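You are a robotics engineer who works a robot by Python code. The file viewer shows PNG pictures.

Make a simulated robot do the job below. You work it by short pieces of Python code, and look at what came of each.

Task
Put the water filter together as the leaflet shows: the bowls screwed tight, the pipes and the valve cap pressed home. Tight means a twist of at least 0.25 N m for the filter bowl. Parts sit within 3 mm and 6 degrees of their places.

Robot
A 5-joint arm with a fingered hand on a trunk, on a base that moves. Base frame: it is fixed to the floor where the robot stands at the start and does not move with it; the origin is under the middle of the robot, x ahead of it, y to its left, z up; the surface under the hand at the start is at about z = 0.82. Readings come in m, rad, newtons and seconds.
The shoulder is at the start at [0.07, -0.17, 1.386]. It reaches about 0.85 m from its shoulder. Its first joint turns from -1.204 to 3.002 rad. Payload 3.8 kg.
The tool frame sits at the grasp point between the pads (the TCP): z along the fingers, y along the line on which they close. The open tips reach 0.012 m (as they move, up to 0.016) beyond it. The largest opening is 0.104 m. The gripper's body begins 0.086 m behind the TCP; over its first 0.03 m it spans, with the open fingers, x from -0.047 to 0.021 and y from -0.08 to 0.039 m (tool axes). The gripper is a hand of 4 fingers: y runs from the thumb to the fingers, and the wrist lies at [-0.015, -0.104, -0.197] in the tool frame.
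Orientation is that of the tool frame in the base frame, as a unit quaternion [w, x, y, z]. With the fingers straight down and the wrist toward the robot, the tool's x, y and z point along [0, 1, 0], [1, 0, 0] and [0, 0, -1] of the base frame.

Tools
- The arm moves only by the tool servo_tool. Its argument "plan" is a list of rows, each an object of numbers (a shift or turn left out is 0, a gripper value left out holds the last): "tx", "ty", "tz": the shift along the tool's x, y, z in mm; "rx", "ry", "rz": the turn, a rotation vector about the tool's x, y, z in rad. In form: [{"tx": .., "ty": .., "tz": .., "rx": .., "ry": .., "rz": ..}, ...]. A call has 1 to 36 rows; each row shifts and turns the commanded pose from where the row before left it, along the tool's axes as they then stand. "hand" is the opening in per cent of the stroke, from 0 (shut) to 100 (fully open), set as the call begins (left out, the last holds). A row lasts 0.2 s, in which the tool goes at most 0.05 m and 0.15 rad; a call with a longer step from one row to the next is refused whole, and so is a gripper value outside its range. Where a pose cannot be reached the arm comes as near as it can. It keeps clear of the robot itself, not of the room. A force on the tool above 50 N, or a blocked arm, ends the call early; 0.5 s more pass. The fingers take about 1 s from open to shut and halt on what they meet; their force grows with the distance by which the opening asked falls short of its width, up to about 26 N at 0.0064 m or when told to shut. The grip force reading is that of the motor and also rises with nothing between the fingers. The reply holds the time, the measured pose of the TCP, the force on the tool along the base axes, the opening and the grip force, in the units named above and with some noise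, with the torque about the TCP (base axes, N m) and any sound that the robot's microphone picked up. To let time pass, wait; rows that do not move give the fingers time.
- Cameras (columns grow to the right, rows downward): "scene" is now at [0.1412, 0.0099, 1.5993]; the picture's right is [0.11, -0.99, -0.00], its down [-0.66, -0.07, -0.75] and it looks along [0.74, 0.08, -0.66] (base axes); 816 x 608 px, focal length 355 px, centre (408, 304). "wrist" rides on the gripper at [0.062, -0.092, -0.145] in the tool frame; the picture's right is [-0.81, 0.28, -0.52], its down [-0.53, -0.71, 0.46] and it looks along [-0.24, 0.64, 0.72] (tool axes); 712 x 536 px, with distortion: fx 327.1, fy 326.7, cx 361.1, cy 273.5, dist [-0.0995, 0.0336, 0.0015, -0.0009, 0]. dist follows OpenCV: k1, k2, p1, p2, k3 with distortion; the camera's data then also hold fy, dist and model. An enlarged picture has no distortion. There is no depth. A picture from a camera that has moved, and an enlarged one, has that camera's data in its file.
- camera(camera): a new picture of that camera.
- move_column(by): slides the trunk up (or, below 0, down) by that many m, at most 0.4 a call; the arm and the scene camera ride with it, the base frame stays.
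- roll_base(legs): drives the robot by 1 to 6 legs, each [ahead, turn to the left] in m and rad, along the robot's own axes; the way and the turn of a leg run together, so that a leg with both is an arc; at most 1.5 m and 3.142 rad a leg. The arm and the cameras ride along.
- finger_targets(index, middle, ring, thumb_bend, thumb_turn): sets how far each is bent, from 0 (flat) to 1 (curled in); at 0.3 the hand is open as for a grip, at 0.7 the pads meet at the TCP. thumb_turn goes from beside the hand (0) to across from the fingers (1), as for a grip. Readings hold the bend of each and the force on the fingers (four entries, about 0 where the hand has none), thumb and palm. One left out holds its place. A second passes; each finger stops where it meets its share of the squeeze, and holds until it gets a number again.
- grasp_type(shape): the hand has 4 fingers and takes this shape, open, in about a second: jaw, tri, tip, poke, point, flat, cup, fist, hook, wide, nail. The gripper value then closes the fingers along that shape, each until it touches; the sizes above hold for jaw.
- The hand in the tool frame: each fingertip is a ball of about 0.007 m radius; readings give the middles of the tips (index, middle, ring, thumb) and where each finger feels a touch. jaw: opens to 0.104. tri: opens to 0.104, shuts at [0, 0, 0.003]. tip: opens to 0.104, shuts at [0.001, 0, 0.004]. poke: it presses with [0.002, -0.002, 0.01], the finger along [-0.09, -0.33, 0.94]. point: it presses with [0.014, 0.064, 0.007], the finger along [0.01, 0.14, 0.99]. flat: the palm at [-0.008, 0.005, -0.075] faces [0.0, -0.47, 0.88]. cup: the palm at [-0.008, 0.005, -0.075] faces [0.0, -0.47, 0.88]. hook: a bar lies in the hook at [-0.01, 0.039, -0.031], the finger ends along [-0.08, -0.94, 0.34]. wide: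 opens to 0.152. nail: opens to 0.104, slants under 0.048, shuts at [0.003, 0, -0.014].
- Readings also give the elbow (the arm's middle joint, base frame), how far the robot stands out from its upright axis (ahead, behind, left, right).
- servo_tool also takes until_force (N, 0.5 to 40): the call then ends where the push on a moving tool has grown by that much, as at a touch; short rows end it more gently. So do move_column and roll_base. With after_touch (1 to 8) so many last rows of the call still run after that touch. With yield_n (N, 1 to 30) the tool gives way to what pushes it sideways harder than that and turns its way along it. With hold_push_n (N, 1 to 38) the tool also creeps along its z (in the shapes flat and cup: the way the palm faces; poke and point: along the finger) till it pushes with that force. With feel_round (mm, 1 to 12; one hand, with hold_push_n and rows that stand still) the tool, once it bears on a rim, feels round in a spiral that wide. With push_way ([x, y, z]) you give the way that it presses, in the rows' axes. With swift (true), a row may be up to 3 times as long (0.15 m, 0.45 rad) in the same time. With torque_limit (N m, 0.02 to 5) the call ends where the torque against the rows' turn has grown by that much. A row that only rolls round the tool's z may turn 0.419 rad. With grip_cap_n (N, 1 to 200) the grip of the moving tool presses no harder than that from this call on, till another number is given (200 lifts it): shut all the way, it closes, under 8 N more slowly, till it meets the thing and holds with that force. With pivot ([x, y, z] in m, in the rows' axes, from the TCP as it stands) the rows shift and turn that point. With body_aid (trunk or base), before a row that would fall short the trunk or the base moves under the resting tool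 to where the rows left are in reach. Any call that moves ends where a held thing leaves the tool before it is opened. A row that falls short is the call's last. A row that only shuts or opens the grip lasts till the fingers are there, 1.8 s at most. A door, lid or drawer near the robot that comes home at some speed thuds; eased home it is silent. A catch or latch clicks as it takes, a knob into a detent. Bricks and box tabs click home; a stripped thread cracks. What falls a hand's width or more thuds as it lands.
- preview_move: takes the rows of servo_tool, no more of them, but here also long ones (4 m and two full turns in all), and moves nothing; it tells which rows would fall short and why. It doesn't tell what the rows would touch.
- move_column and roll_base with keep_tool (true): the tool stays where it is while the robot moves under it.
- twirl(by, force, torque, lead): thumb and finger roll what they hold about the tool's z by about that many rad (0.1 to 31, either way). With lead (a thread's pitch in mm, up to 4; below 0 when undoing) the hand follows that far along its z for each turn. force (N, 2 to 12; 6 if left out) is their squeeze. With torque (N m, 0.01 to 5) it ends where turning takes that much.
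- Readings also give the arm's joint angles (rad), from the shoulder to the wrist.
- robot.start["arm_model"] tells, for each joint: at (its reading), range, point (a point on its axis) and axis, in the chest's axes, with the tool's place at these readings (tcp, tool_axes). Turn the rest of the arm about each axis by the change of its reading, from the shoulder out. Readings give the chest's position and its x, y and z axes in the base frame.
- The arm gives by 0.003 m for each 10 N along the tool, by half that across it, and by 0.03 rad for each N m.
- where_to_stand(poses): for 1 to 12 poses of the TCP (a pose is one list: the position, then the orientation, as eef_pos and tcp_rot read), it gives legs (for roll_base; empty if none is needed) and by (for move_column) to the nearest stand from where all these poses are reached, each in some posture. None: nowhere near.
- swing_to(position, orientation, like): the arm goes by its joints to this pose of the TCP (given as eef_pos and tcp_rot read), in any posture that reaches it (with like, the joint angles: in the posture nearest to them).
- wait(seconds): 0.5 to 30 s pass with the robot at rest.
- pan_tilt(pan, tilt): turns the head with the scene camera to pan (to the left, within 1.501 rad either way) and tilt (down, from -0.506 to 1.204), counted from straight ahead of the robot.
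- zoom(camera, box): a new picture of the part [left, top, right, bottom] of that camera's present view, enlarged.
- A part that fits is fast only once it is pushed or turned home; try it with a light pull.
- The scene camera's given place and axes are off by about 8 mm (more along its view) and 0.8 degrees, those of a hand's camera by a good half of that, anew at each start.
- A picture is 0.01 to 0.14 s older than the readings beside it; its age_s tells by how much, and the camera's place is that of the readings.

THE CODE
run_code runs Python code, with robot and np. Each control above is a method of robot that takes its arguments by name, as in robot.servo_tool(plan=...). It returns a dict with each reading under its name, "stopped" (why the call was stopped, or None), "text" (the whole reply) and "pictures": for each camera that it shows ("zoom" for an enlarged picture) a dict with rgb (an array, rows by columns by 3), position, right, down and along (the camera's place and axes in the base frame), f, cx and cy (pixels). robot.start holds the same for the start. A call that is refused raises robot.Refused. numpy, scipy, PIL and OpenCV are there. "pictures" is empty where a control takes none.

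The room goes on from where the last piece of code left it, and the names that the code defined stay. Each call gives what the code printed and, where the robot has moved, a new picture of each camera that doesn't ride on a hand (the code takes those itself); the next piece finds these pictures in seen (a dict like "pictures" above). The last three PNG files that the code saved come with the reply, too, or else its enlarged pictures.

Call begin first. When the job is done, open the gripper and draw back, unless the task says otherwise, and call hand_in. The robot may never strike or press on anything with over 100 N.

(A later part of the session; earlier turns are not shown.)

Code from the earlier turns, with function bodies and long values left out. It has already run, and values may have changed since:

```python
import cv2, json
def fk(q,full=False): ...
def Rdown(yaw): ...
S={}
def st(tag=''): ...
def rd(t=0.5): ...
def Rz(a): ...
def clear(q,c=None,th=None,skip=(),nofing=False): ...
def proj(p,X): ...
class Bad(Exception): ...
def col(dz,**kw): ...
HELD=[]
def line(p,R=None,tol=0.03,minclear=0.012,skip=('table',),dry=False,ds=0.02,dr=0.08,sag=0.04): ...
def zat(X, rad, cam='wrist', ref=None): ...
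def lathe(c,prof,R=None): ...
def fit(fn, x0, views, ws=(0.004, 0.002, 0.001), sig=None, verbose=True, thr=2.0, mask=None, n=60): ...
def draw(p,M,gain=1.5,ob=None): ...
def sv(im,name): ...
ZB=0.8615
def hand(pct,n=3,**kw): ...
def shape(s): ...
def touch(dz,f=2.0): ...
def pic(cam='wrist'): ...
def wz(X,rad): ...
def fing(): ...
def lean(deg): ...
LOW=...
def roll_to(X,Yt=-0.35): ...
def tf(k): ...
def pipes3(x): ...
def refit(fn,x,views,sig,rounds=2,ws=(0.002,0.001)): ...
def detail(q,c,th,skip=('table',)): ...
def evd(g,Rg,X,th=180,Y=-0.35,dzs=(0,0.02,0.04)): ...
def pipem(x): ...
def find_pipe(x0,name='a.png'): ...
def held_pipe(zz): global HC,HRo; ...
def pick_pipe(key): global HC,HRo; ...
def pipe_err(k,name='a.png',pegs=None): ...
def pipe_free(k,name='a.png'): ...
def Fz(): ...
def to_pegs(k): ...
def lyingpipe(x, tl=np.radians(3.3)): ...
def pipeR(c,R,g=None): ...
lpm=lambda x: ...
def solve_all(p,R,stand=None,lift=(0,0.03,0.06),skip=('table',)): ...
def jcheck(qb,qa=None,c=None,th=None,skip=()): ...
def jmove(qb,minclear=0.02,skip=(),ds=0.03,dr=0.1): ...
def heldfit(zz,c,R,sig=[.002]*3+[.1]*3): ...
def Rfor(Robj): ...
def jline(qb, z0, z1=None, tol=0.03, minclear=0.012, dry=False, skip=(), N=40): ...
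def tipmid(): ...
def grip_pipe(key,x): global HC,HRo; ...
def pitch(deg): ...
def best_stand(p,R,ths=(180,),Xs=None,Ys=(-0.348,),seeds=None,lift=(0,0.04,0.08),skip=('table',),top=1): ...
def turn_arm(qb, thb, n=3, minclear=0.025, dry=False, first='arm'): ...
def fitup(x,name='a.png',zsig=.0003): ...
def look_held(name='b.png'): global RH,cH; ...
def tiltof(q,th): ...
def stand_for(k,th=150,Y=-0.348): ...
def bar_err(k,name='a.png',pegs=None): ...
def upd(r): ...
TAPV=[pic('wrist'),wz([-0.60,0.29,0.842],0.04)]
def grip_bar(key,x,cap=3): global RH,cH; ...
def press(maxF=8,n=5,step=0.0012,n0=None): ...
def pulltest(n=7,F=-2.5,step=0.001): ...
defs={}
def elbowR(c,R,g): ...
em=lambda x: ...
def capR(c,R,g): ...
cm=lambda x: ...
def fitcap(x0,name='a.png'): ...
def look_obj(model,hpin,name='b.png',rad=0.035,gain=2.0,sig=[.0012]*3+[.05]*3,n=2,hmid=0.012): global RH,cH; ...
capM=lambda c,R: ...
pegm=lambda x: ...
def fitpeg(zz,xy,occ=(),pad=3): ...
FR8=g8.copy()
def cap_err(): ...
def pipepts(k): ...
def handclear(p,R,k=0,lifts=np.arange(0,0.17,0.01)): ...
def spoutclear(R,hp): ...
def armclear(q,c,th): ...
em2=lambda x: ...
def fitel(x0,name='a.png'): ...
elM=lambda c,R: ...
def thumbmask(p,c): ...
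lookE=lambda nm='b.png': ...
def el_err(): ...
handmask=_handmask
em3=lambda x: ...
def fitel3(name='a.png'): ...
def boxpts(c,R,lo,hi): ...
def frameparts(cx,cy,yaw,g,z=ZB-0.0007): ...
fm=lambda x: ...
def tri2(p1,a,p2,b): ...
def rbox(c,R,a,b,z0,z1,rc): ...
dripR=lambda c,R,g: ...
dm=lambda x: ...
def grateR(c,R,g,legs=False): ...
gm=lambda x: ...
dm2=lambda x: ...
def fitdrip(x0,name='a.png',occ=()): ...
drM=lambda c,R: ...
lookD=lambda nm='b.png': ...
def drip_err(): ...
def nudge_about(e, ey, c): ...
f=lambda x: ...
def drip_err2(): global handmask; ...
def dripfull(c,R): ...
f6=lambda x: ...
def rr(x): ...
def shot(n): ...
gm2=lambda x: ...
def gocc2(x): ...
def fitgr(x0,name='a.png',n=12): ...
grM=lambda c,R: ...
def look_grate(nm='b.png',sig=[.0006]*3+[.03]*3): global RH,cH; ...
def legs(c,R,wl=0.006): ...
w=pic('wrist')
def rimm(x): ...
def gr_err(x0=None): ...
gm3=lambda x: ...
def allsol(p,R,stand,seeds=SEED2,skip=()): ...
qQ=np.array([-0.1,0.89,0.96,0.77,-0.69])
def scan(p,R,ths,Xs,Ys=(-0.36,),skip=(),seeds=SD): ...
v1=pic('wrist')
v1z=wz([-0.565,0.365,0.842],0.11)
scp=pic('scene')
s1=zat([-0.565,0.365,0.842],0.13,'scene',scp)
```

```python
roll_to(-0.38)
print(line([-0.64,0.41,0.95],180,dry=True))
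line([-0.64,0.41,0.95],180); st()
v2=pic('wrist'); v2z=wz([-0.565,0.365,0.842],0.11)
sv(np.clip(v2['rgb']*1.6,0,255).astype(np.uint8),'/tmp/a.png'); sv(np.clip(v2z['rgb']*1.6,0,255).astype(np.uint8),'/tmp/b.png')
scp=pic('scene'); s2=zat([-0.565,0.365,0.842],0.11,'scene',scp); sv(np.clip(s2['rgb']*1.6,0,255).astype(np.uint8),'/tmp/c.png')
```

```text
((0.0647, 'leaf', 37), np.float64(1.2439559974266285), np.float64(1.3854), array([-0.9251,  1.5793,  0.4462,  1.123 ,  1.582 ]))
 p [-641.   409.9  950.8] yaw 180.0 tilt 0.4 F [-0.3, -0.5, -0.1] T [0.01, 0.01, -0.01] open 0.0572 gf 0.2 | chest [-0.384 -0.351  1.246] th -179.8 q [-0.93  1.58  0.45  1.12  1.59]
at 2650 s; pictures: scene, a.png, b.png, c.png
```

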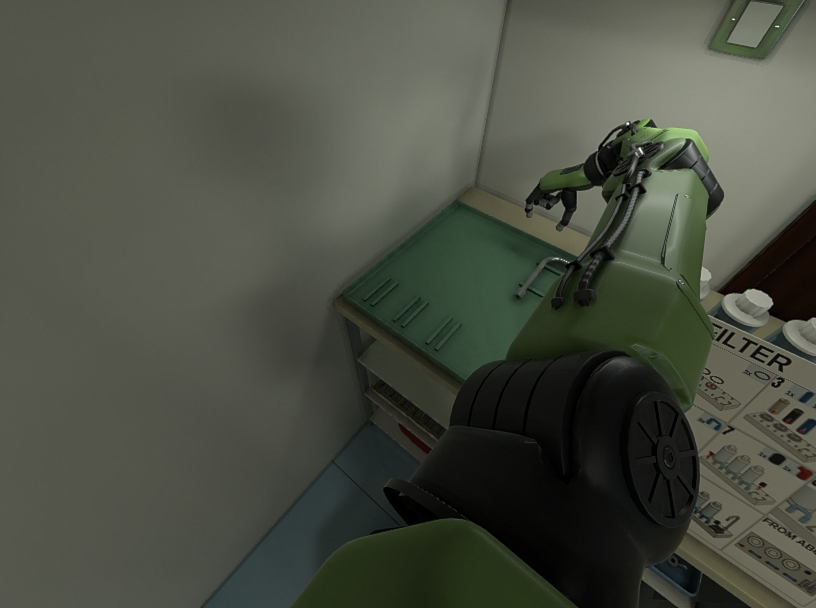

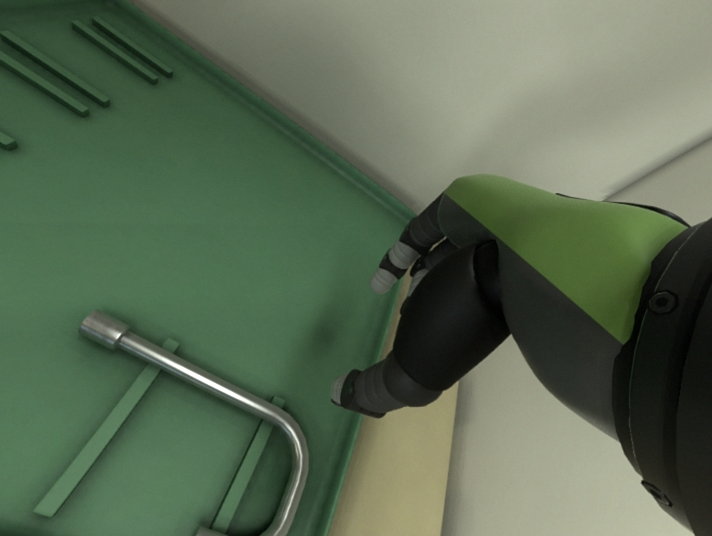

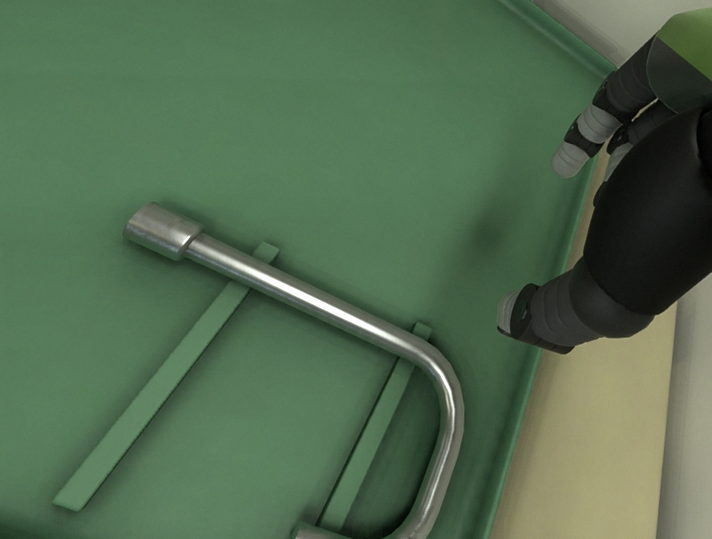

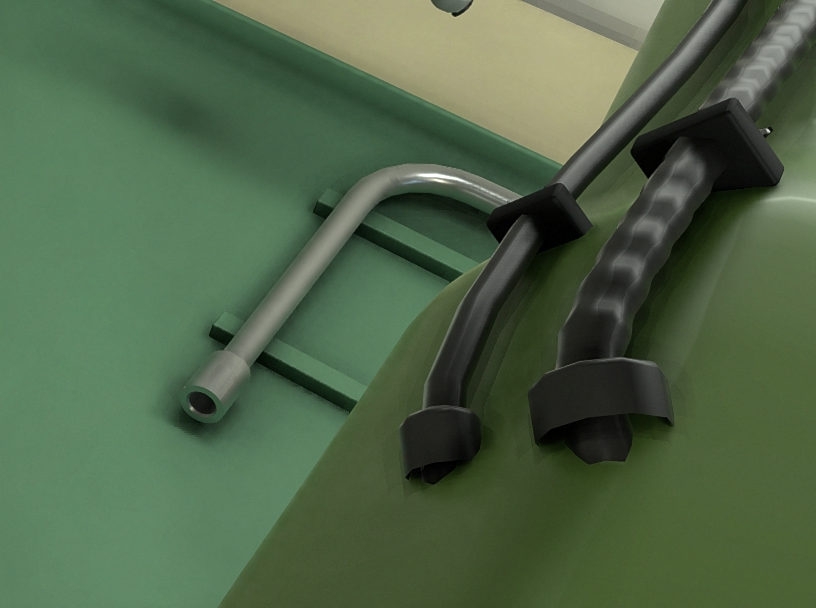

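```python
def rect(p,o,ex,ey,w,h,res=0.00025,gain=1.6,grid=0.01):
    nx,ny=int(w/res),int(h/res); U,V=np.meshgrid(np.arange(nx)*res,(ny-1-np.arange(ny))*res)
    X=np.array(o)+U[...,None]*np.array(ex)+V[...,None]*np.array(ey); uv=proj(p,X.reshape(-1,3)).reshape(ny,nx,2).astype(np.float32)
    im=np.clip(cv2.remap(p['rgb'],uv[...,0],uv[...,1],cv2.INTER_LINEAR)*float(gain),0,255).astype(np.uint8)
    if grid:
        k=int(round(grid/res)); im[(ny-1)%k::k,::2]=(im[(ny-1)%k::k,::2]*0.5+np.array([127,127,0])).astype(np.uint8); im[::2,::k]=(im[::2,::k]*0.5+np.array([127,127,0])).astype(np.uint8)
    return im
o=[-0.63,0.26,0.8415]
sv(np.hstack([rect(p,o,[1,0,0],[0,1,0],0.13,0.21) for p in (v2z,v1z,TAPV[0])]),'/tmp/a.png')
```

```text
at 2650 s; pictures: a.png
```

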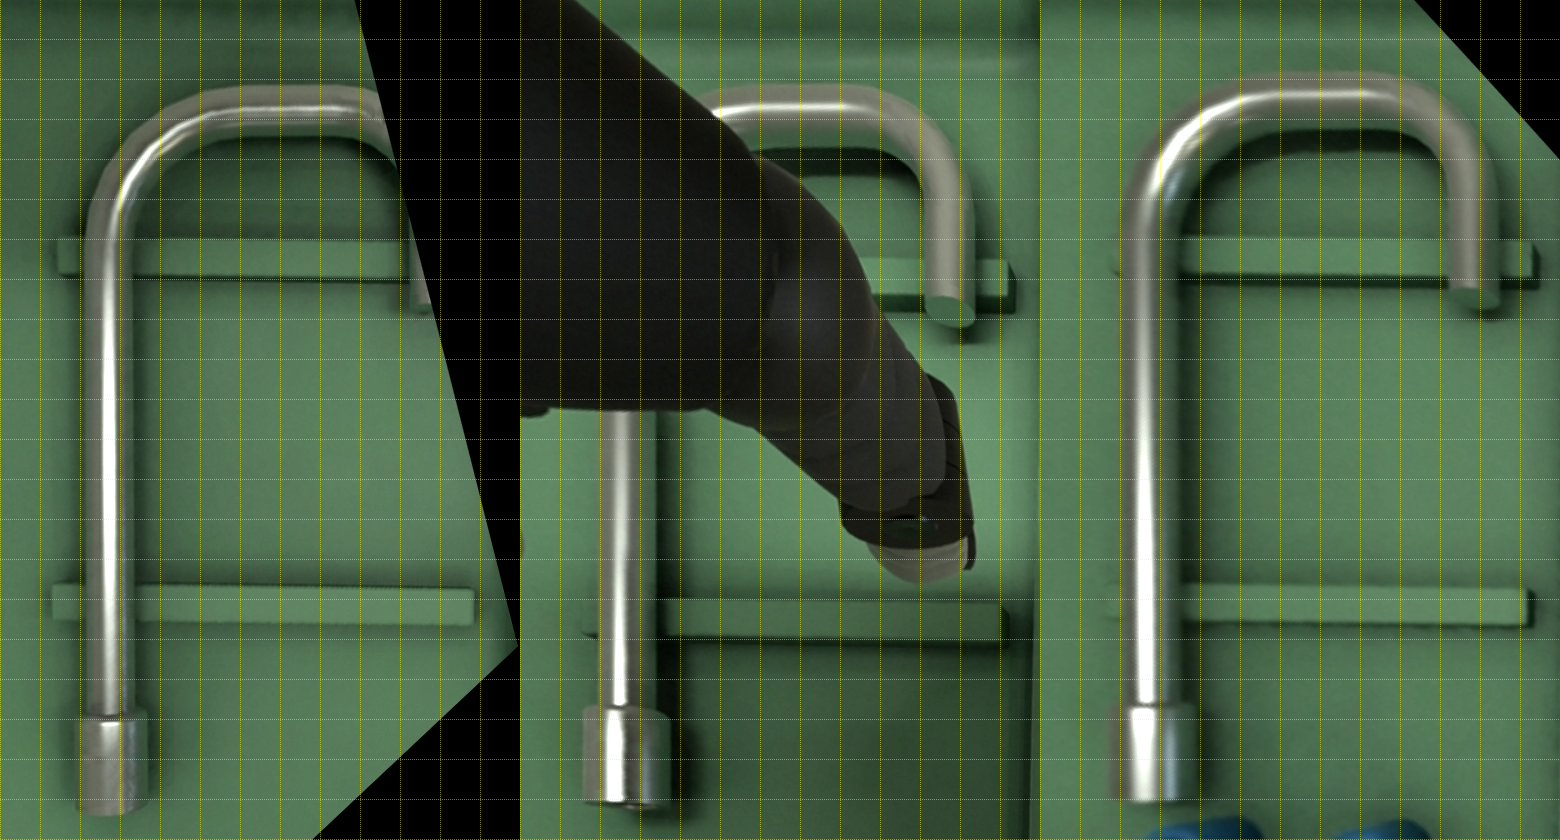

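```python
TG=0.110
def tapline(n=6):
    P=[(0,t) for t in np.linspace(0.024,0.14,n)]
    P+=[(0.035-0.035*np.cos(a),0.1395+0.035*np.sin(a)) for a in np.radians([30,60,90])]
    P+=[(0.058+0.022*np.sin(a),0.1525+0.022*np.cos(a)) for a in np.radians([0,45,90])]+[(0.08,0.138),(0.08,0.125)]
    return np.array(P)
HT=[((TG-t,-s,0),0.008) for s,t in tapline()]+[((TG-0.008,0,0),0.012)]
pk=np.array([-0.6025,0.2678+TG,0.8405])
for a in (0,8,15):
    print(a,allsol(pk,Rdown(np.pi)@lean(-a),(S['c'][0],S['c'][1],S['th']),[S['q']],skip=('table','low')))
pg=np.array([FR8[0],FR8[1],ZB+TG])
for th,X,Y in ((130,-0.22,-0.37),(125,-0.25,-0.38),(122,-0.27,-0.38),(125,-0.3,-0.37)):
    for dl in (-8,-4,0,15,30,40):
        print(th,X,Y,dl,allsol(pg,Rdown(np.radians(180+dl))@lean(90),(X,Y,np.radians(th)),[qQ]))
```

```text
0 [((0.0125, 'leaf', 34), 0.083, 1.23, array([-0.92,  1.42,  0.66,  0.9 ,  1.43]))]
8 [((-0.0242, 'leaf', 35), 0.06, 1.17, array([-0.93,  1.49,  0.48,  1.2 ,  1.58]))]
15 []
130 -0.22 -0.37 -8 [((0.0008, 'leaf', 31), 0.061, 1.46, array([ 0.27,  0.63,  0.18,  1.07, -0.96]))]
130 -0.22 -0.37 -4 [((0.0061, 'counter', 28), 0.065, 1.44, array([ 0.15,  0.67,  0.37,  1.  , -0.91]))]
130 -0.22 -0.37 0 [((-0.0044, 'counter', 28), 0.072, 1.42, array([ 0.06,  0.73,  0.53,  0.96, -0.84]))]
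130 -0.22 -0.37 15 [((-0.0114, 'counter', 28), 0.117, 1.33, array([-0.15,  0.97,  0.82,  1.01, -0.62]))]
130 -0.22 -0.37 30 [((-0.0114, 'counter', 28), 0.126, 1.22, array([-0.2 ,  1.21,  0.84,  1.24, -0.41]))]
130 -0.22 -0.37 40 [((-0.0114, 'counter', 28), 0.081, 1.12, array([-0.14,  1.39,  0.79,  1.44, -0.23]))]
125 -0.25 -0.38 -8 [((0.01, 'leaf', 30), 0.058, 1.42, array([ 0.13,  0.69,  0.58,  0.82, -0.89]))]
125 -0.25 -0.38 -4 [((0.0061, 'counter', 28), 0.067, 1.39, array([ 0.04,  0.76,  0.75,  0.77, -0.81]))]
125 -0.25 -0.38 0 [((-0.0044, 'counter', 28), 0.078, 1.36, array([-0.03,  0.83,  0.86,  0.76, -0.74]))]
125 -0.25 -0.38 15 [((-0.0114, 'counter', 28), 0.122, 1.25, array([-0.15,  1.11,  1.  ,  0.91, -0.49]))]
125 -0.25 -0.38 30 [((-0.0114, 'counter', 28), 0.08, 1.11, array([-0.12,  1.38,  0.95,  1.2 , -0.22]))]
125 -0.25 -0.38 40 []
122 -0.27 -0.38 -8 [((0.0127, 'leaf', 30), 0.059, 1.39, array([ 0.06,  0.74,  0.8 ,  0.69, -0.83]))]
122 -0.27 -0.38 -4 [((0.0061, 'counter', 28), 0.07, 1.35, array([-0.02,  0.83,  0.93,  0.66, -0.74]))]
122 -0.27 -0.38 0 [((-0.0044, 'counter', 28), 0.082, 1.32, array([-0.07,  0.91,  1.01,  0.67, -0.66]))]
122 -0.27 -0.38 15 [((-0.0114, 'counter', 28), 0.114, 1.21, array([-0.15,  1.19,  1.07,  0.87, -0.4 ]))]
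122 -0.27 -0.38 30 []
122 -0.27 -0.38 40 []
125 -0.3 -0.37 -8 [((0.0034, 'leaf', 31), 0.07, 1.41, array([ 0.11,  0.74,  0.47,  0.94, -0.83]))]
125 -0.3 -0.37 -4 [((0.0061, 'counter', 28), 0.079, 1.39, array([ 0.03,  0.8 ,  0.6 ,  0.92, -0.77]))]
125 -0.3 -0.37 0 [((-0.0044, 'counter', 28), 0.09, 1.36, array([-0.03,  0.87,  0.69,  0.93, -0.7 ]))]
125 -0.3 -0.37 15 [((-0.0114, 'counter', 28), 0.136, 1.26, array([-0.15,  1.12,  0.81,  1.09, -0.48]))]
125 -0.3 -0.37 30 [((-0.0114, 'counter', 28), 0.076, 1.11, array([-0.11,  1.39,  0.76,  1.37, -0.21]))]
125 -0.3 -0.37 40 []
at 2650 s; pictures: none, as the robot has not moved
```

```python
qP=np.array([-0.92,1.42,0.66,0.9,1.43]); qH=np.array([-0.15,1.19,1.07,0.87,-0.4]); qF=np.array([0.0,0.8,0.89,0.67,-0.77])
TG=0.112
HT=[((TG-t,-s,0),0.008) for s,t in tapline()]+[((TG-0.008,0,0),0.012)]
HELD[:]=HT
def show(qa,qb,c,th,n=8):
    for t in np.linspace(0,1,n+1):
        q=qa+(qb-qa)*t; p,R,pts,_=fk(q,True); Rw=Rz(th); pw=Rw@p+c; g=(Rw@R).T@[0,0,-1]
        low=min((Rw@(p+R@np.array(h[0]))+c)[2] for h in HT)
        print('%.2f'%t,np.round(pw,3),'g in tool',np.round(g,2),'low %.3f'%low,'wrist',np.round(Rw@pts[3]+c,2),'elbow',np.round(Rw@pts[2]+c,2),clear(q,c,th,skip=('low',)))
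show(qP,qH,np.array([-0.384,-0.351,1.35]),np.pi)
print()
show(qH,qF,np.array([-0.27,-0.38,1.485]),np.radians(122))
for th in range(180,115,-10): print(th,clear(qH,[-0.27,-0.36,1.485],np.radians(th)),np.round(Rz(np.radians(th))@fk(qH)[0]+[-0.27,-0.36,1.485],3))
HELD[:]=[]
```

```text
0.00 [-0.599  0.38   0.957] g in tool [ 0. -0.  1.] low 0.957 wrist [-0.49  0.39  1.15] elbow [-0.43  0.15  1.3 ] (0.1141, 'leaf', 33)
0.12 [-0.632  0.367  0.954] g in tool [ 0.1  -0.1   0.99] low 0.943 wrist [-0.51  0.38  1.14] elbow [-0.43  0.15  1.29] (0.1017, 'leaf', 33)
0.25 [-0.67   0.353  0.955] g in tool [ 0.24 -0.19  0.95] low 0.930 wrist [-0.53  0.37  1.13] elbow [-0.43  0.15  1.28] (0.0898, 'leaf', 33)
0.38 [-0.711  0.337  0.963] g in tool [ 0.4  -0.24  0.88] low 0.921 wrist [-0.55  0.36  1.12] elbow [-0.43  0.15  1.27] (0.0791, 'leaf', 33)
0.50 [-0.753  0.321  0.977] g in tool [ 0.57 -0.27  0.78] low 0.918 wrist [-0.58  0.35  1.11] elbow [-0.43  0.15  1.26] (0.0708, 'leaf', 33)
0.62 [-0.795  0.304  0.999] g in tool [ 0.73 -0.25  0.63] low 0.923 wrist [-0.6   0.33  1.11] elbow [-0.44  0.14  1.25] (0.066, 'leaf', 33)
0.75 [-0.836  0.285  1.029] g in tool [ 0.87 -0.2   0.45] low 0.938 wrist [-0.63  0.32  1.11] elbow [-0.45  0.14  1.24] (0.0636, 'leaf', 34)
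0.88 [-0.874  0.265  1.066] g in tool [ 0.96 -0.11  0.24] low 0.966 wrist [-0.66  0.3   1.12] elbow [-0.45  0.14  1.23] (0.0503, 'wall', 0)
1.00 [-0.906  0.243  1.11 ] g in tool [ 1.   -0.    0.01] low 1.006 wrist [-0.69  0.28  1.13] elbow [-0.46  0.13  1.22] (0.0194, 'wall', 0)

0.00 [-0.043  0.378  1.245] g in tool [ 1.   -0.    0.01] low 1.141 wrist [0.11 0.21 1.26] elbow [ 0.1  -0.06  1.36] (0.08, 'shelf', 51)
0.12 [-0.037  0.381  1.228] g in tool [ 1.   -0.01 -0.  ] low 1.124 wrist [0.11 0.21 1.24] elbow [ 0.09 -0.06  1.34] (0.0968, 'shelf', 51)
0.25 [-0.033  0.383  1.211] g in tool [ 1.   -0.01 -0.01] low 1.107 wrist [0.1  0.2  1.22] elbow [ 0.09 -0.06  1.33] (0.1146, 'shelf', 51)
0.38 [-0.03   0.384  1.192] g in tool [ 1.   -0.01 -0.02] low 1.088 wrist [0.1 0.2 1.2] elbow [ 0.08 -0.06  1.31] (0.1149, 'leaf', 25)
0.50 [-0.029  0.384  1.173] g in tool [ 1.   -0.01 -0.02] low 1.069 wrist [0.09 0.19 1.18] elbow [ 0.07 -0.07  1.3 ] (0.0971, 'leaf', 25)
0.62 [-0.029  0.383  1.154] g in tool [ 1.   -0.01 -0.02] low 1.050 wrist [0.08 0.19 1.16] elbow [ 0.06 -0.07  1.29] (0.0789, 'leaf', 25)
0.75 [-0.032  0.382  1.133] g in tool [ 1.   -0.01 -0.01] low 1.029 wrist [0.07 0.18 1.14] elbow [ 0.05 -0.07  1.27] (0.0605, 'leaf', 26)
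0.88 [-0.036  0.38   1.113] g in tool [ 1.   -0.   -0.01] low 1.009 wrist [0.06 0.18 1.13] elbow [ 0.04 -0.07  1.26] (0.0406, 'leaf', 26)
1.00 [-0.042  0.377  1.092] g in tool [1.   0.   0.01] low 0.988 wrist [0.04 0.17 1.11] elbow [ 0.03 -0.08  1.25] (0.0208, 'leaf', 26)
180 (0.1014, 'shelf', 53) [-0.792  0.234  1.245]
170 (0.0621, 'shelf', 52) [-0.681  0.316  1.245]
160 (0.0599, 'shelf', 51) [-0.558  0.377  1.245]
150 (0.06, 'shelf', 51) [-0.425  0.416  1.245]
140 (0.0799, 'shelf', 51) [-0.288  0.431  1.245]
130 (0.0799, 'shelf', 51) [-0.15   0.422  1.245]
120 (0.0842, 'shelf', 51) [-0.016  0.39   1.245]
at 2650 s; pictures: none, as the robot has not moved
```

```python
shape('tri'); hand(36,grip_cap_n=5); fing()
line([-0.6025,0.2678+TG,0.885],180,skip=('table','low')); st(); 
print(S['R'].round(3))
w=wz([-0.6025,0.375,0.855],0.06)
def tapmodel(o,R):
    # o: socket mouth centre; R columns: s,n?,t  (lathe axis = t)
    return [(lathe(o,[(0.009,0),(0.009,0.024)],R),0),(lathe(o,[(0.006,0.024),(0.006,0.14)],R),0)]
RT0=np.array([[1,0,0],[0,0,-1],[0,1,0.]]).T
sv(draw(w,tapmodel([-0.6025,0.2678,0.8405],RT0)),'/tmp/a.png')
w2=wz([-0.6025,0.31,0.8405],0.05); sv(draw(w2,tapmodel([-0.6025,0.2678,0.8405],RT0)),'/tmp/b.png')
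```

```text
touch None ff [0.0, 0.0, 0.0, 0.1, 0.0, 0.0] tips [[8.4, 25.7, 3.3], [-8.5, 26.2, 3.8], [-25.3, -6.7, -54.3], [0.2, -26.3, 2.7]]
   >> out of reach, approached as far as the arm can : row 4 (row 4: the arm is stretched; short by 0.021 m and 0.0 rad)
 p [-613.5  386.3  885.4] yaw 180.0 tilt 0.4 F [-0.7, 0.0, 0.0] T [0.01, -0.02, 0.02] open 0.0373 gf 0.0 | chest [-0.384 -0.352  1.255] th -179.8 q [-0.93  1.47  0.62  0.95  1.47] 
[[-0.    -1.     0.006]
 [-1.     0.    -0.004]
 [ 0.004 -0.006 -1.   ]]
at 2657 s; pictures: scene, a.png, b.png
```

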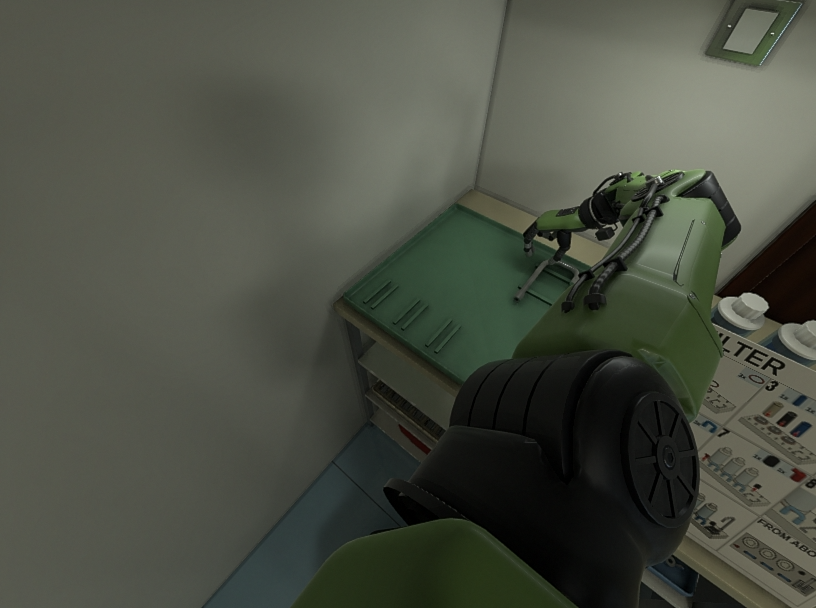

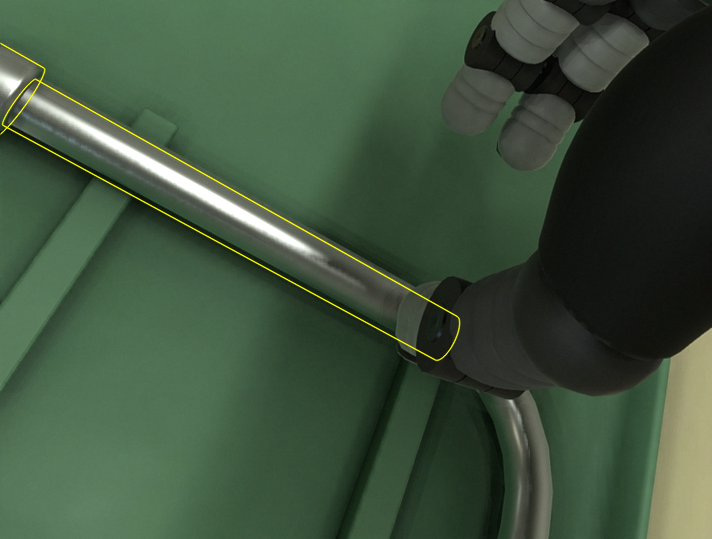

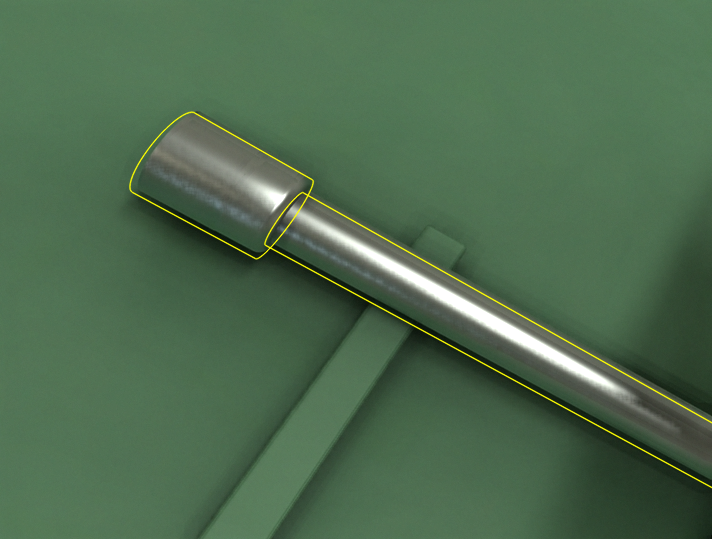

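```python
line([-0.6025,0.2678+TG,0.868],180,skip=('table','low')); st()
w2=wz([-0.6025,0.325,0.8405],0.055)
f=lambda x: tapmodel([x[0],x[1],0.8405],Rz(x[2])@RT0)
x=fit(f,[-0.6025,0.2678,0],[w2],ws=(0.0015,0.001),sig=[0.003,0.003,0.02],mask=handmask if callable(globals().get('handmask')) else None)
print('stem X at grip',x[0]-np.sin(x[2])*TG)
sv(draw(w2,f(x)),'/tmp/b.png')
```

```text
p [-603.6  381.2  868. ] yaw 179.9 tilt 0.5 F [-0.7, -0.4, -0.8] T [0.01, -0.02, -0.04] open 0.0373 gf 0.0 | chest [-0.385 -0.352  1.255] th -179.8 q [-0.92  1.43  0.65  0.92  1.43] 
fit [-603.25  267.83    1.66] n 77 med 0.04 mm inl 0.94
stem X at grip -0.6034364855134581
at 2658 s; pictures: scene, b.png
```

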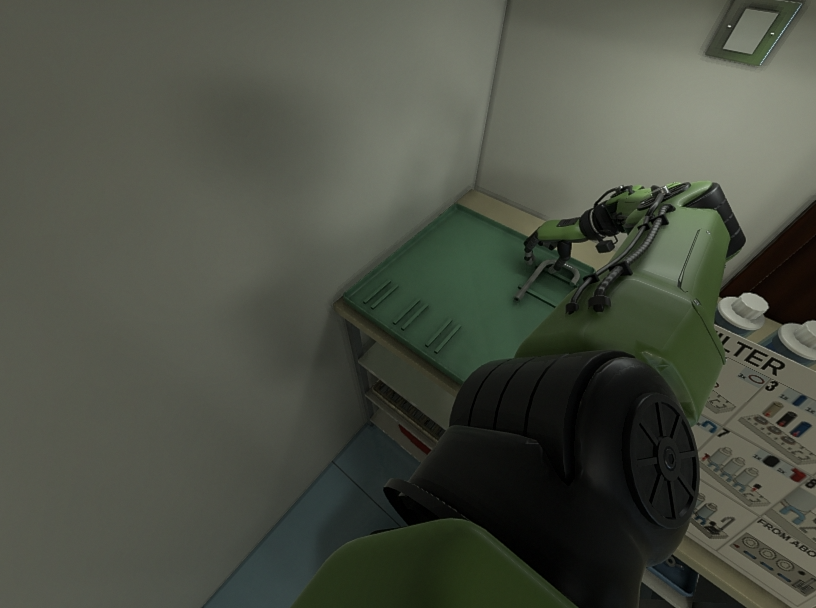

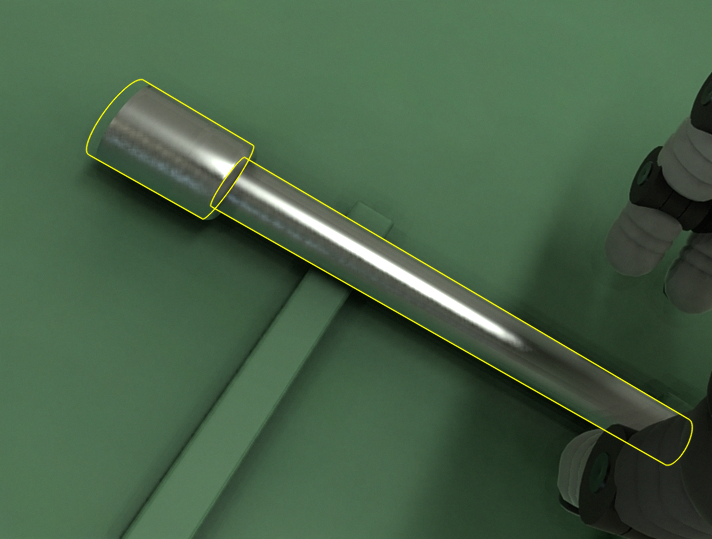

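```python
LOW.pop('tap',None)
col(0.846-S['p'][2]); rd(); st(); F0=np.array(S['r'].get('mean force',S['r']['ft_force'])); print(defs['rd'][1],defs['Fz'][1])
touch(0.010,1.5); rd(); st(); fing()
```

```text
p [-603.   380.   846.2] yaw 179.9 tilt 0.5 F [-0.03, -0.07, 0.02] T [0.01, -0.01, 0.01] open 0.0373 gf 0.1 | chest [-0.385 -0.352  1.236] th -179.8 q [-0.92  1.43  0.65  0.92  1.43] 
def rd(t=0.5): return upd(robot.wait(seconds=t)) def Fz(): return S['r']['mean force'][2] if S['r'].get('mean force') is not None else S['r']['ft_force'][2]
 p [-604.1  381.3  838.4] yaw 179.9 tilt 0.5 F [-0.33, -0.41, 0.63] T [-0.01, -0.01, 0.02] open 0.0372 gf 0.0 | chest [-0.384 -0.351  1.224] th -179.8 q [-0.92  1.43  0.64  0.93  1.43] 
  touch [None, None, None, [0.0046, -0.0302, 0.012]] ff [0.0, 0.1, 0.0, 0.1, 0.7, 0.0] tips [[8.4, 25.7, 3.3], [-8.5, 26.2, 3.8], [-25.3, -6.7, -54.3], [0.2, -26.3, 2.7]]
at 2661 s; pictures: scene
```

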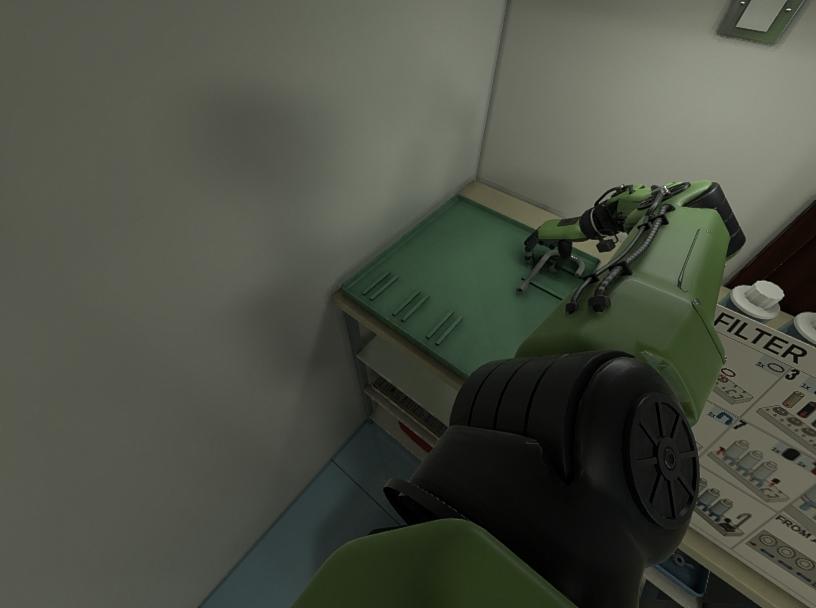

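```python
col(0.0010); rd(); st()
hand(22); hand(0,6,grip_cap_n=6); rd(); st(); fing()
w=wz(S['p']+[0.02,-0.02,0],0.075); sv(np.clip(w['rgb']*1.6,0,255).astype(np.uint8),'/tmp/a.png')
```

```text
p [-603.3  382.2  838.1] yaw -179.9 tilt 0.5 F [0.2, 0.21, 0.11] T [-0.05, 0.0, -0.02] open 0.0368 gf 0.1 | chest [-0.384 -0.351  1.224] th -179.8 q [-0.92  1.43  0.64  0.93  1.44] 
 p [-603.9  381.4  838.2] yaw -179.9 tilt 0.5 F [-0.01, 0.28, -0.17] T [-0.01, 0.0, -0.01] open 0.005 gf 6.0 | chest [-0.384 -0.351  1.224] th -179.8 q [-0.92  1.43  0.64  0.93  1.44] 
  touch [[0.0094, 0.0051, 0.0007], [-0.0081, 0.0045, -0.0005], None, [-0.0006, -0.0062, -0.0005]] ff [2.4, 2.9, 0.0, 0.1, 5.0, 0.1] tips [[9.2, 9.4, 3.3], [-9.3, 7.9, 4.1], [-25.0, -3.8, -65.3], [0.3, -10.7, 3.0]]
at 2668 s; pictures: scene, a.png
```

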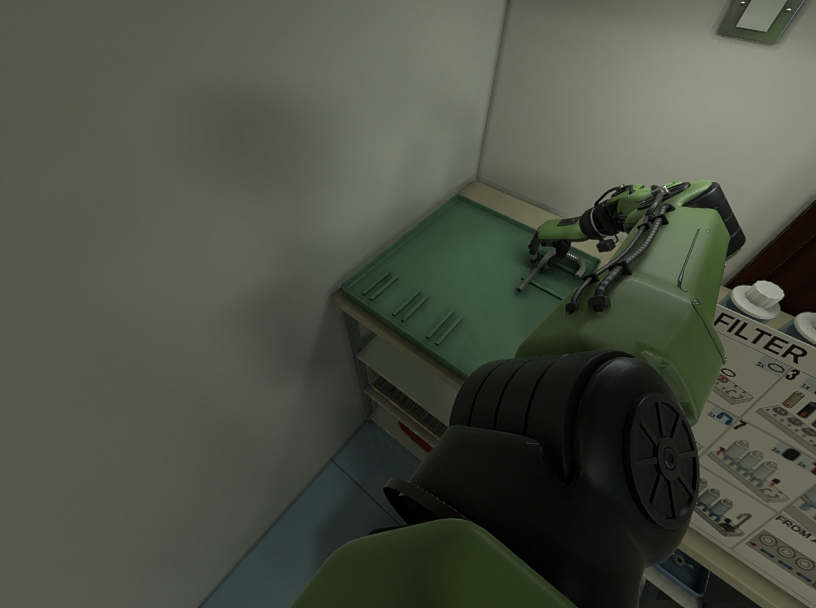

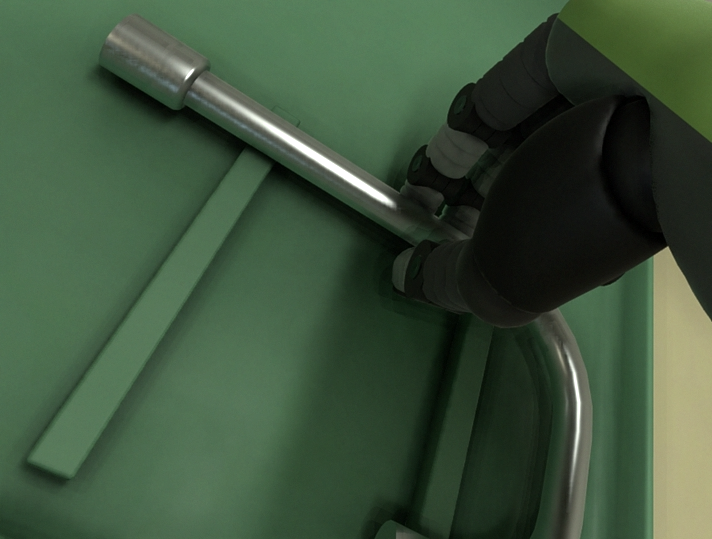

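```python
col(0.006); col(0.006); rd(1); st(); fing()
wa=wz(S['p']+[0.02,-0.02,0],0.085)
rd(6); st(); fing()
wb=wz(S['p']+[0.02,-0.02,0],0.085)
sv(np.clip(np.hstack([wa['rgb'],wb['rgb']])*1.6,0,255).astype(np.uint8),'/tmp/a.png')
scp=pic('scene'); s2=zat([-0.58,0.365,0.85],0.11,'scene',scp); sv(np.clip(s2['rgb']*1.6,0,255).astype(np.uint8),'/tmp/c.png')
```

```text
p [-604.   379.5  851.3] yaw -179.9 tilt 0.5 F [0.14, -0.14, -0.34] T [-0.02, 0.06, -0.03] open 0.0047 gf 6.4 | chest [-0.385 -0.351  1.237] th -179.8 q [-0.92  1.43  0.64  0.93  1.44] 
  touch [[0.0086, 0.0062, -0.0027], [-0.0085, 0.0047, -0.0041], None, [0.0003, -0.0052, -0.0047]] ff [1.9, 1.2, 0.1, 0.0, 3.0, 0.0] tips [[9.2, 9.4, 3.3], [-9.2, 5.3, 3.4], [-25.0, -3.8, -65.3], [0.0, -7.5, 2.9]]
 p [-604.   379.5  851.3] yaw -179.9 tilt 0.5 F [-0.01, 0.12, -0.55] T [0.02, 0.02, -0.03] open 0.0023 gf 4.4 | chest [-0.385 -0.351  1.237] th -179.8 q [-0.92  1.43  0.64  0.93  1.44] 
  touch [[0.009, 0.0061, -0.0047], [-0.0075, 0.0034, -0.002], None, [0.0001, -0.0038, -0.005]] ff [1.3, 0.8, 0.0, 0.0, 2.0, 0.1] tips [[8.4, 7.2, 3.1], [-9.1, 4.1, 3.6], [-25.1, -5.1, -63.4], [0.4, -6.9, 1.5]]
at 2676 s; pictures: scene, a.png, c.png
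```

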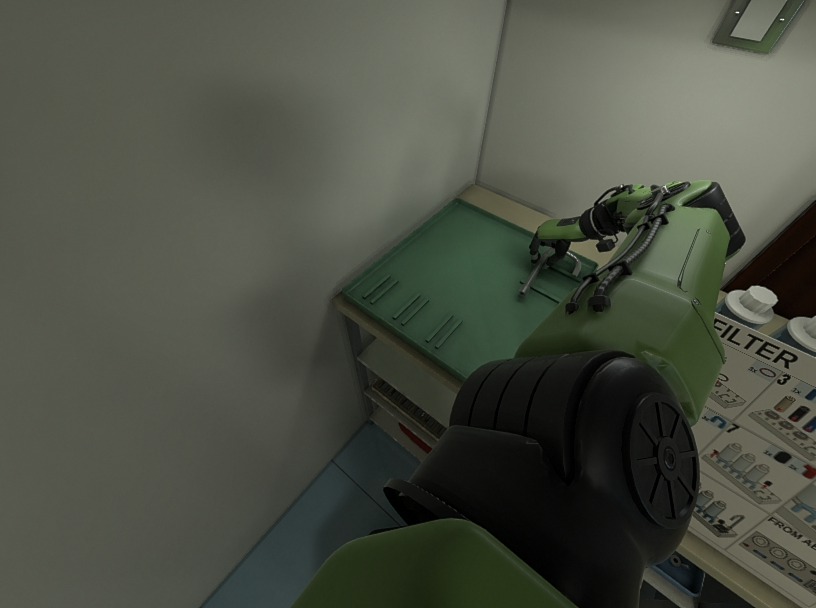

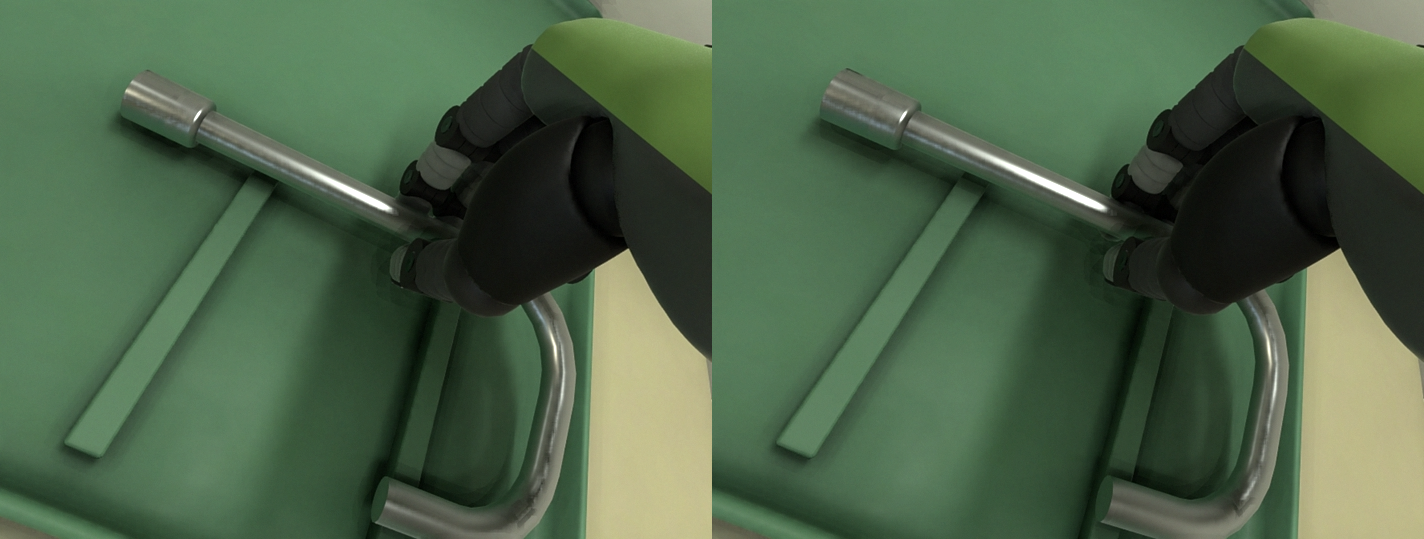

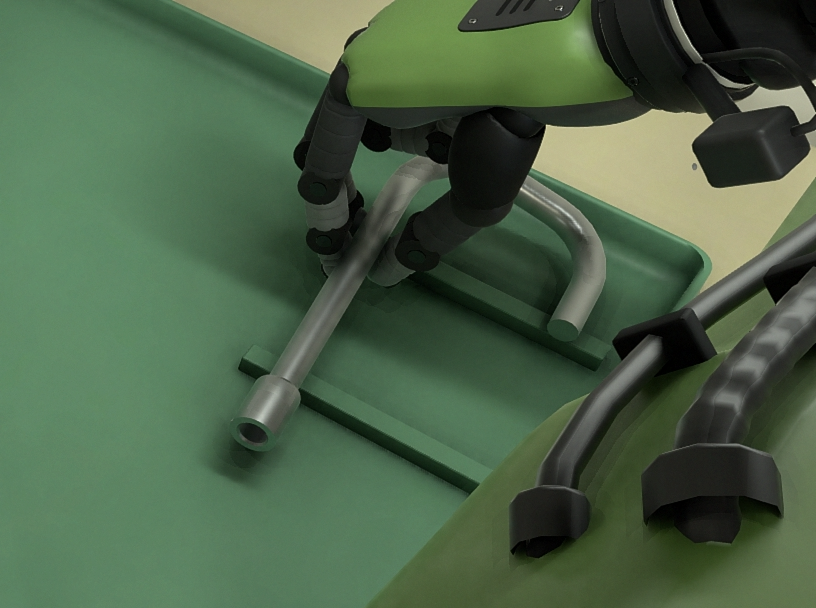

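```python
touch(0.0135,1.0); rd(); st(); fing()
hand(6,3,grip_cap_n=2); hand(12); hand(30); rd(); st(); fing()
col(0.8428-S['p'][2]); rd(); st()
w2=wz([-0.6025,0.335,0.8405],0.065)
x=fit(f,[-0.6025,0.2685,0],[w2],ws=(0.004,0.002,0.001),sig=[0.005,0.005,0.05],mask=handmask)
print('stem X at grip',x[0]-np.sin(x[2])*TG)
sv(draw(w2,f(x)),'/tmp/b.png')
```

```text
p [-603.3  381.1  837.4] yaw 179.8 tilt 0.3 F [0.04, -0.35, -0.2] T [-0.01, 0.01, 0.01] open 0.0 gf 5.6 | chest [-0.384 -0.351  1.226] th -179.8 q [-0.92  1.43  0.65  0.92  1.43] 
  touch [[0.0089, 0.0049, -0.0061], None, None, [0.0, -0.0036, -0.0034]] ff [1.7, 0.0, 0.0, 0.0, 3.4, 0.0] tips [[8.5, 6.2, 4.5], [-9.4, 3.3, 3.7], [-25.0, -5.9, -65.0], [0.2, -7.3, 2.2]]
 p [-603.3  381.1  837.5] yaw 179.8 tilt 0.3 F [0.13, 0.42, 0.13] T [0.01, -0.01, -0.03] open 0.0322 gf 0.0 | chest [-0.384 -0.351  1.226] th -179.8 q [-0.92  1.43  0.65  0.92  1.43] 
  touch None ff [0.0, 0.0, 0.0, 0.0, 0.1, 0.1] tips [[8.2, 23.1, 4.2], [-8.6, 22.7, 4.4], [-25.1, -7.3, -56.6], [0.0, -23.5, 2.7]]
 p [-605.8  380.6  843.1] yaw 180.0 tilt 0.5 F [-0.19, 0.19, 0.17] T [0.0, 0.02, -0.04] open 0.0322 gf 0.1 | chest [-0.384 -0.351  1.228] th -179.8 q [-0.92  1.43  0.64  0.93  1.43] 
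fit [-600.99  267.5    21.1 ] n 35 med 0.49 mm inl 0.54
stem X at grip -0.6033570100501057
at 2684 s; pictures: scene, b.png
```

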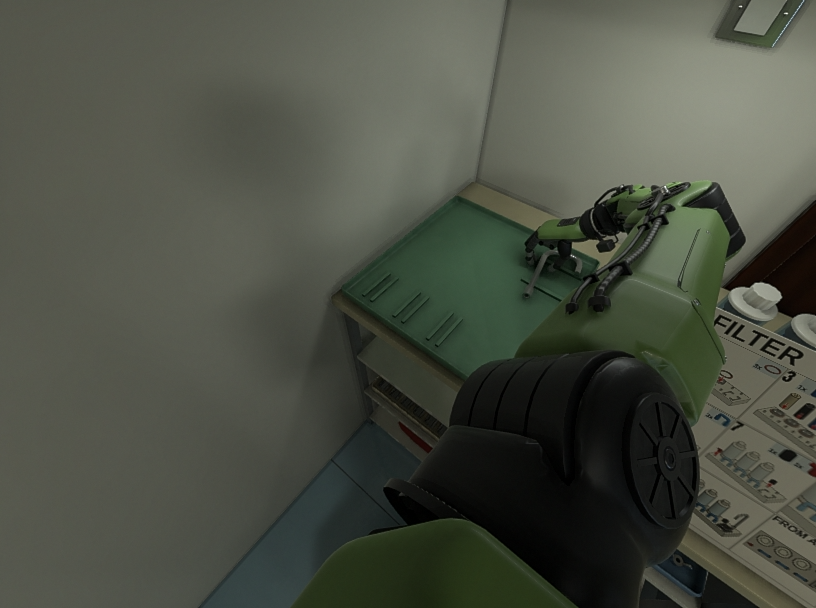

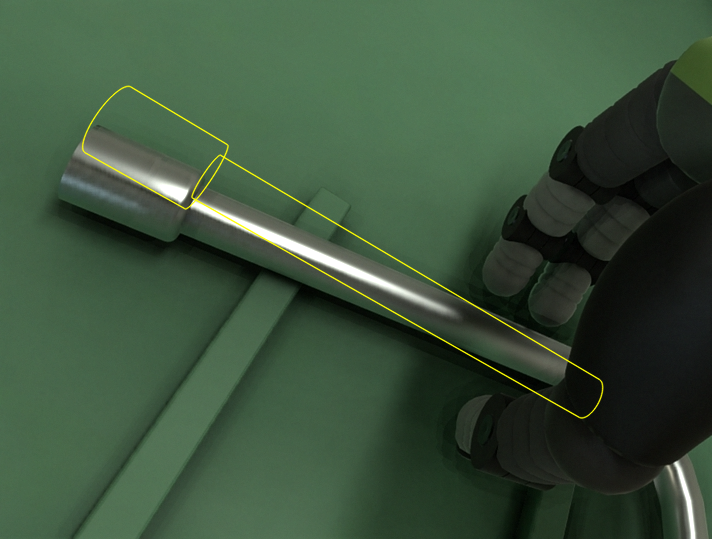

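```python
x=fit(f,[-0.588,0.268,0.15],[w2],ws=(0.004,0.002,0.001),sig=[0.005,0.005,0.05],mask=handmask)
gp=np.array([x[0],x[1],0])+Rz(x[2])@[0,TG,0]; print(gp,np.degrees(x[2]))
sv(draw(w2,f(x)),'/tmp/b.png')
wf=pic('wrist'); sv(rect(wf,[-0.63,0.26,0.8405],[1,0,0],[0,1,0],0.13,0.21),'/tmp/a.png')
```

```text
fit [-588.06  269.87  159.31] n 86 med 0.04 mm inl 0.98
[-0.6058  0.3805  0.    ] 9.12786958332387
at 2684 s; pictures: b.png, a.png
```

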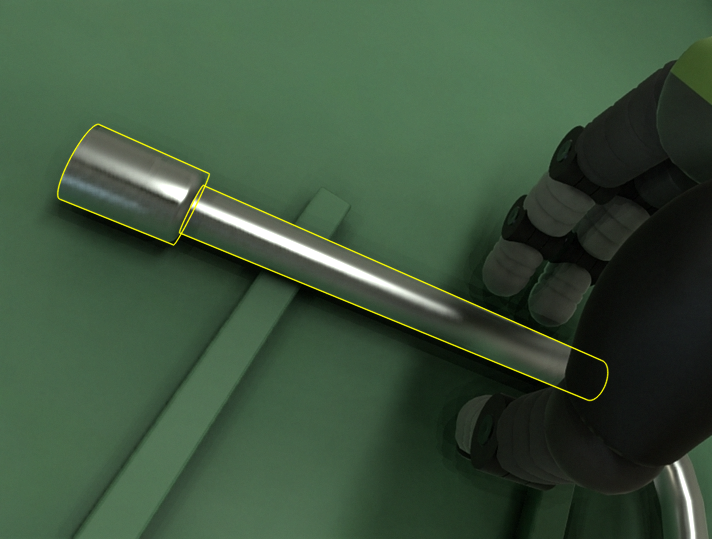

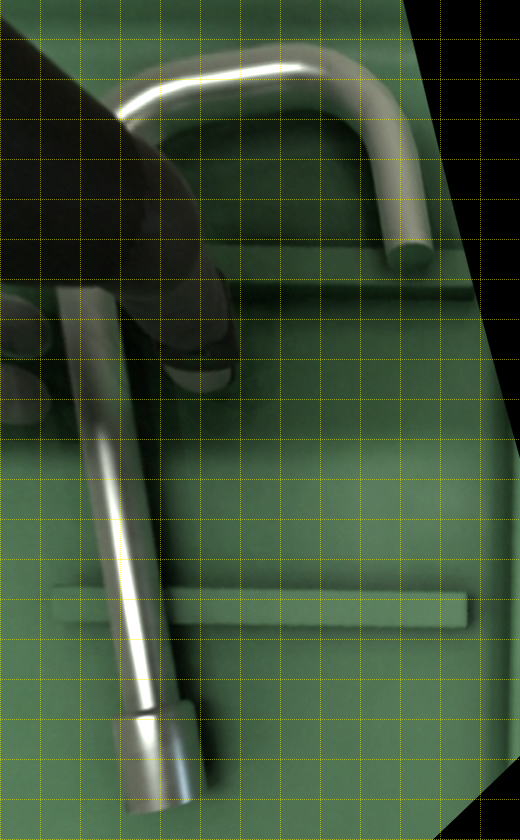

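```python
hand(20); hand(0,5,grip_cap_n=2.5); rd(); st(); fing()
w2=wz([-0.6025,0.335,0.8405],0.065)
x=fit(f,[-0.6025,0.2685,0.02],[w2],ws=(0.006,0.004,0.002,0.001),sig=[0.005,0.005,0.05],mask=handmask)
sv(draw(w2,f(x)),'/tmp/b.png')
```

```text
p [-605.8  380.7  843.4] yaw 180.0 tilt 0.5 F [0.27, -0.19, 1.01] T [0.0, 0.0, 0.01] open 0.0067 gf 2.2 | chest [-0.384 -0.351  1.228] th -179.8 q [-0.92  1.43  0.64  0.93  1.43] 
  touch [[0.0069, 0.0028, 0.0039], [-0.0085, 0.0053, 0.0039], None, [0.001, -0.0083, 0.0034]] ff [0.8, 2.1, 0.1, 0.0, 2.9, 0.0] tips [[8.1, 8.9, 4.4], [-9.3, 10.6, 5.0], [-25.3, -6.3, -59.3], [0.3, -13.7, 3.7]]
fit [-598.8   267.28   17.56] n 23 med 0.58 mm inl 0.48
at 2688 s; pictures: scene, b.png
```

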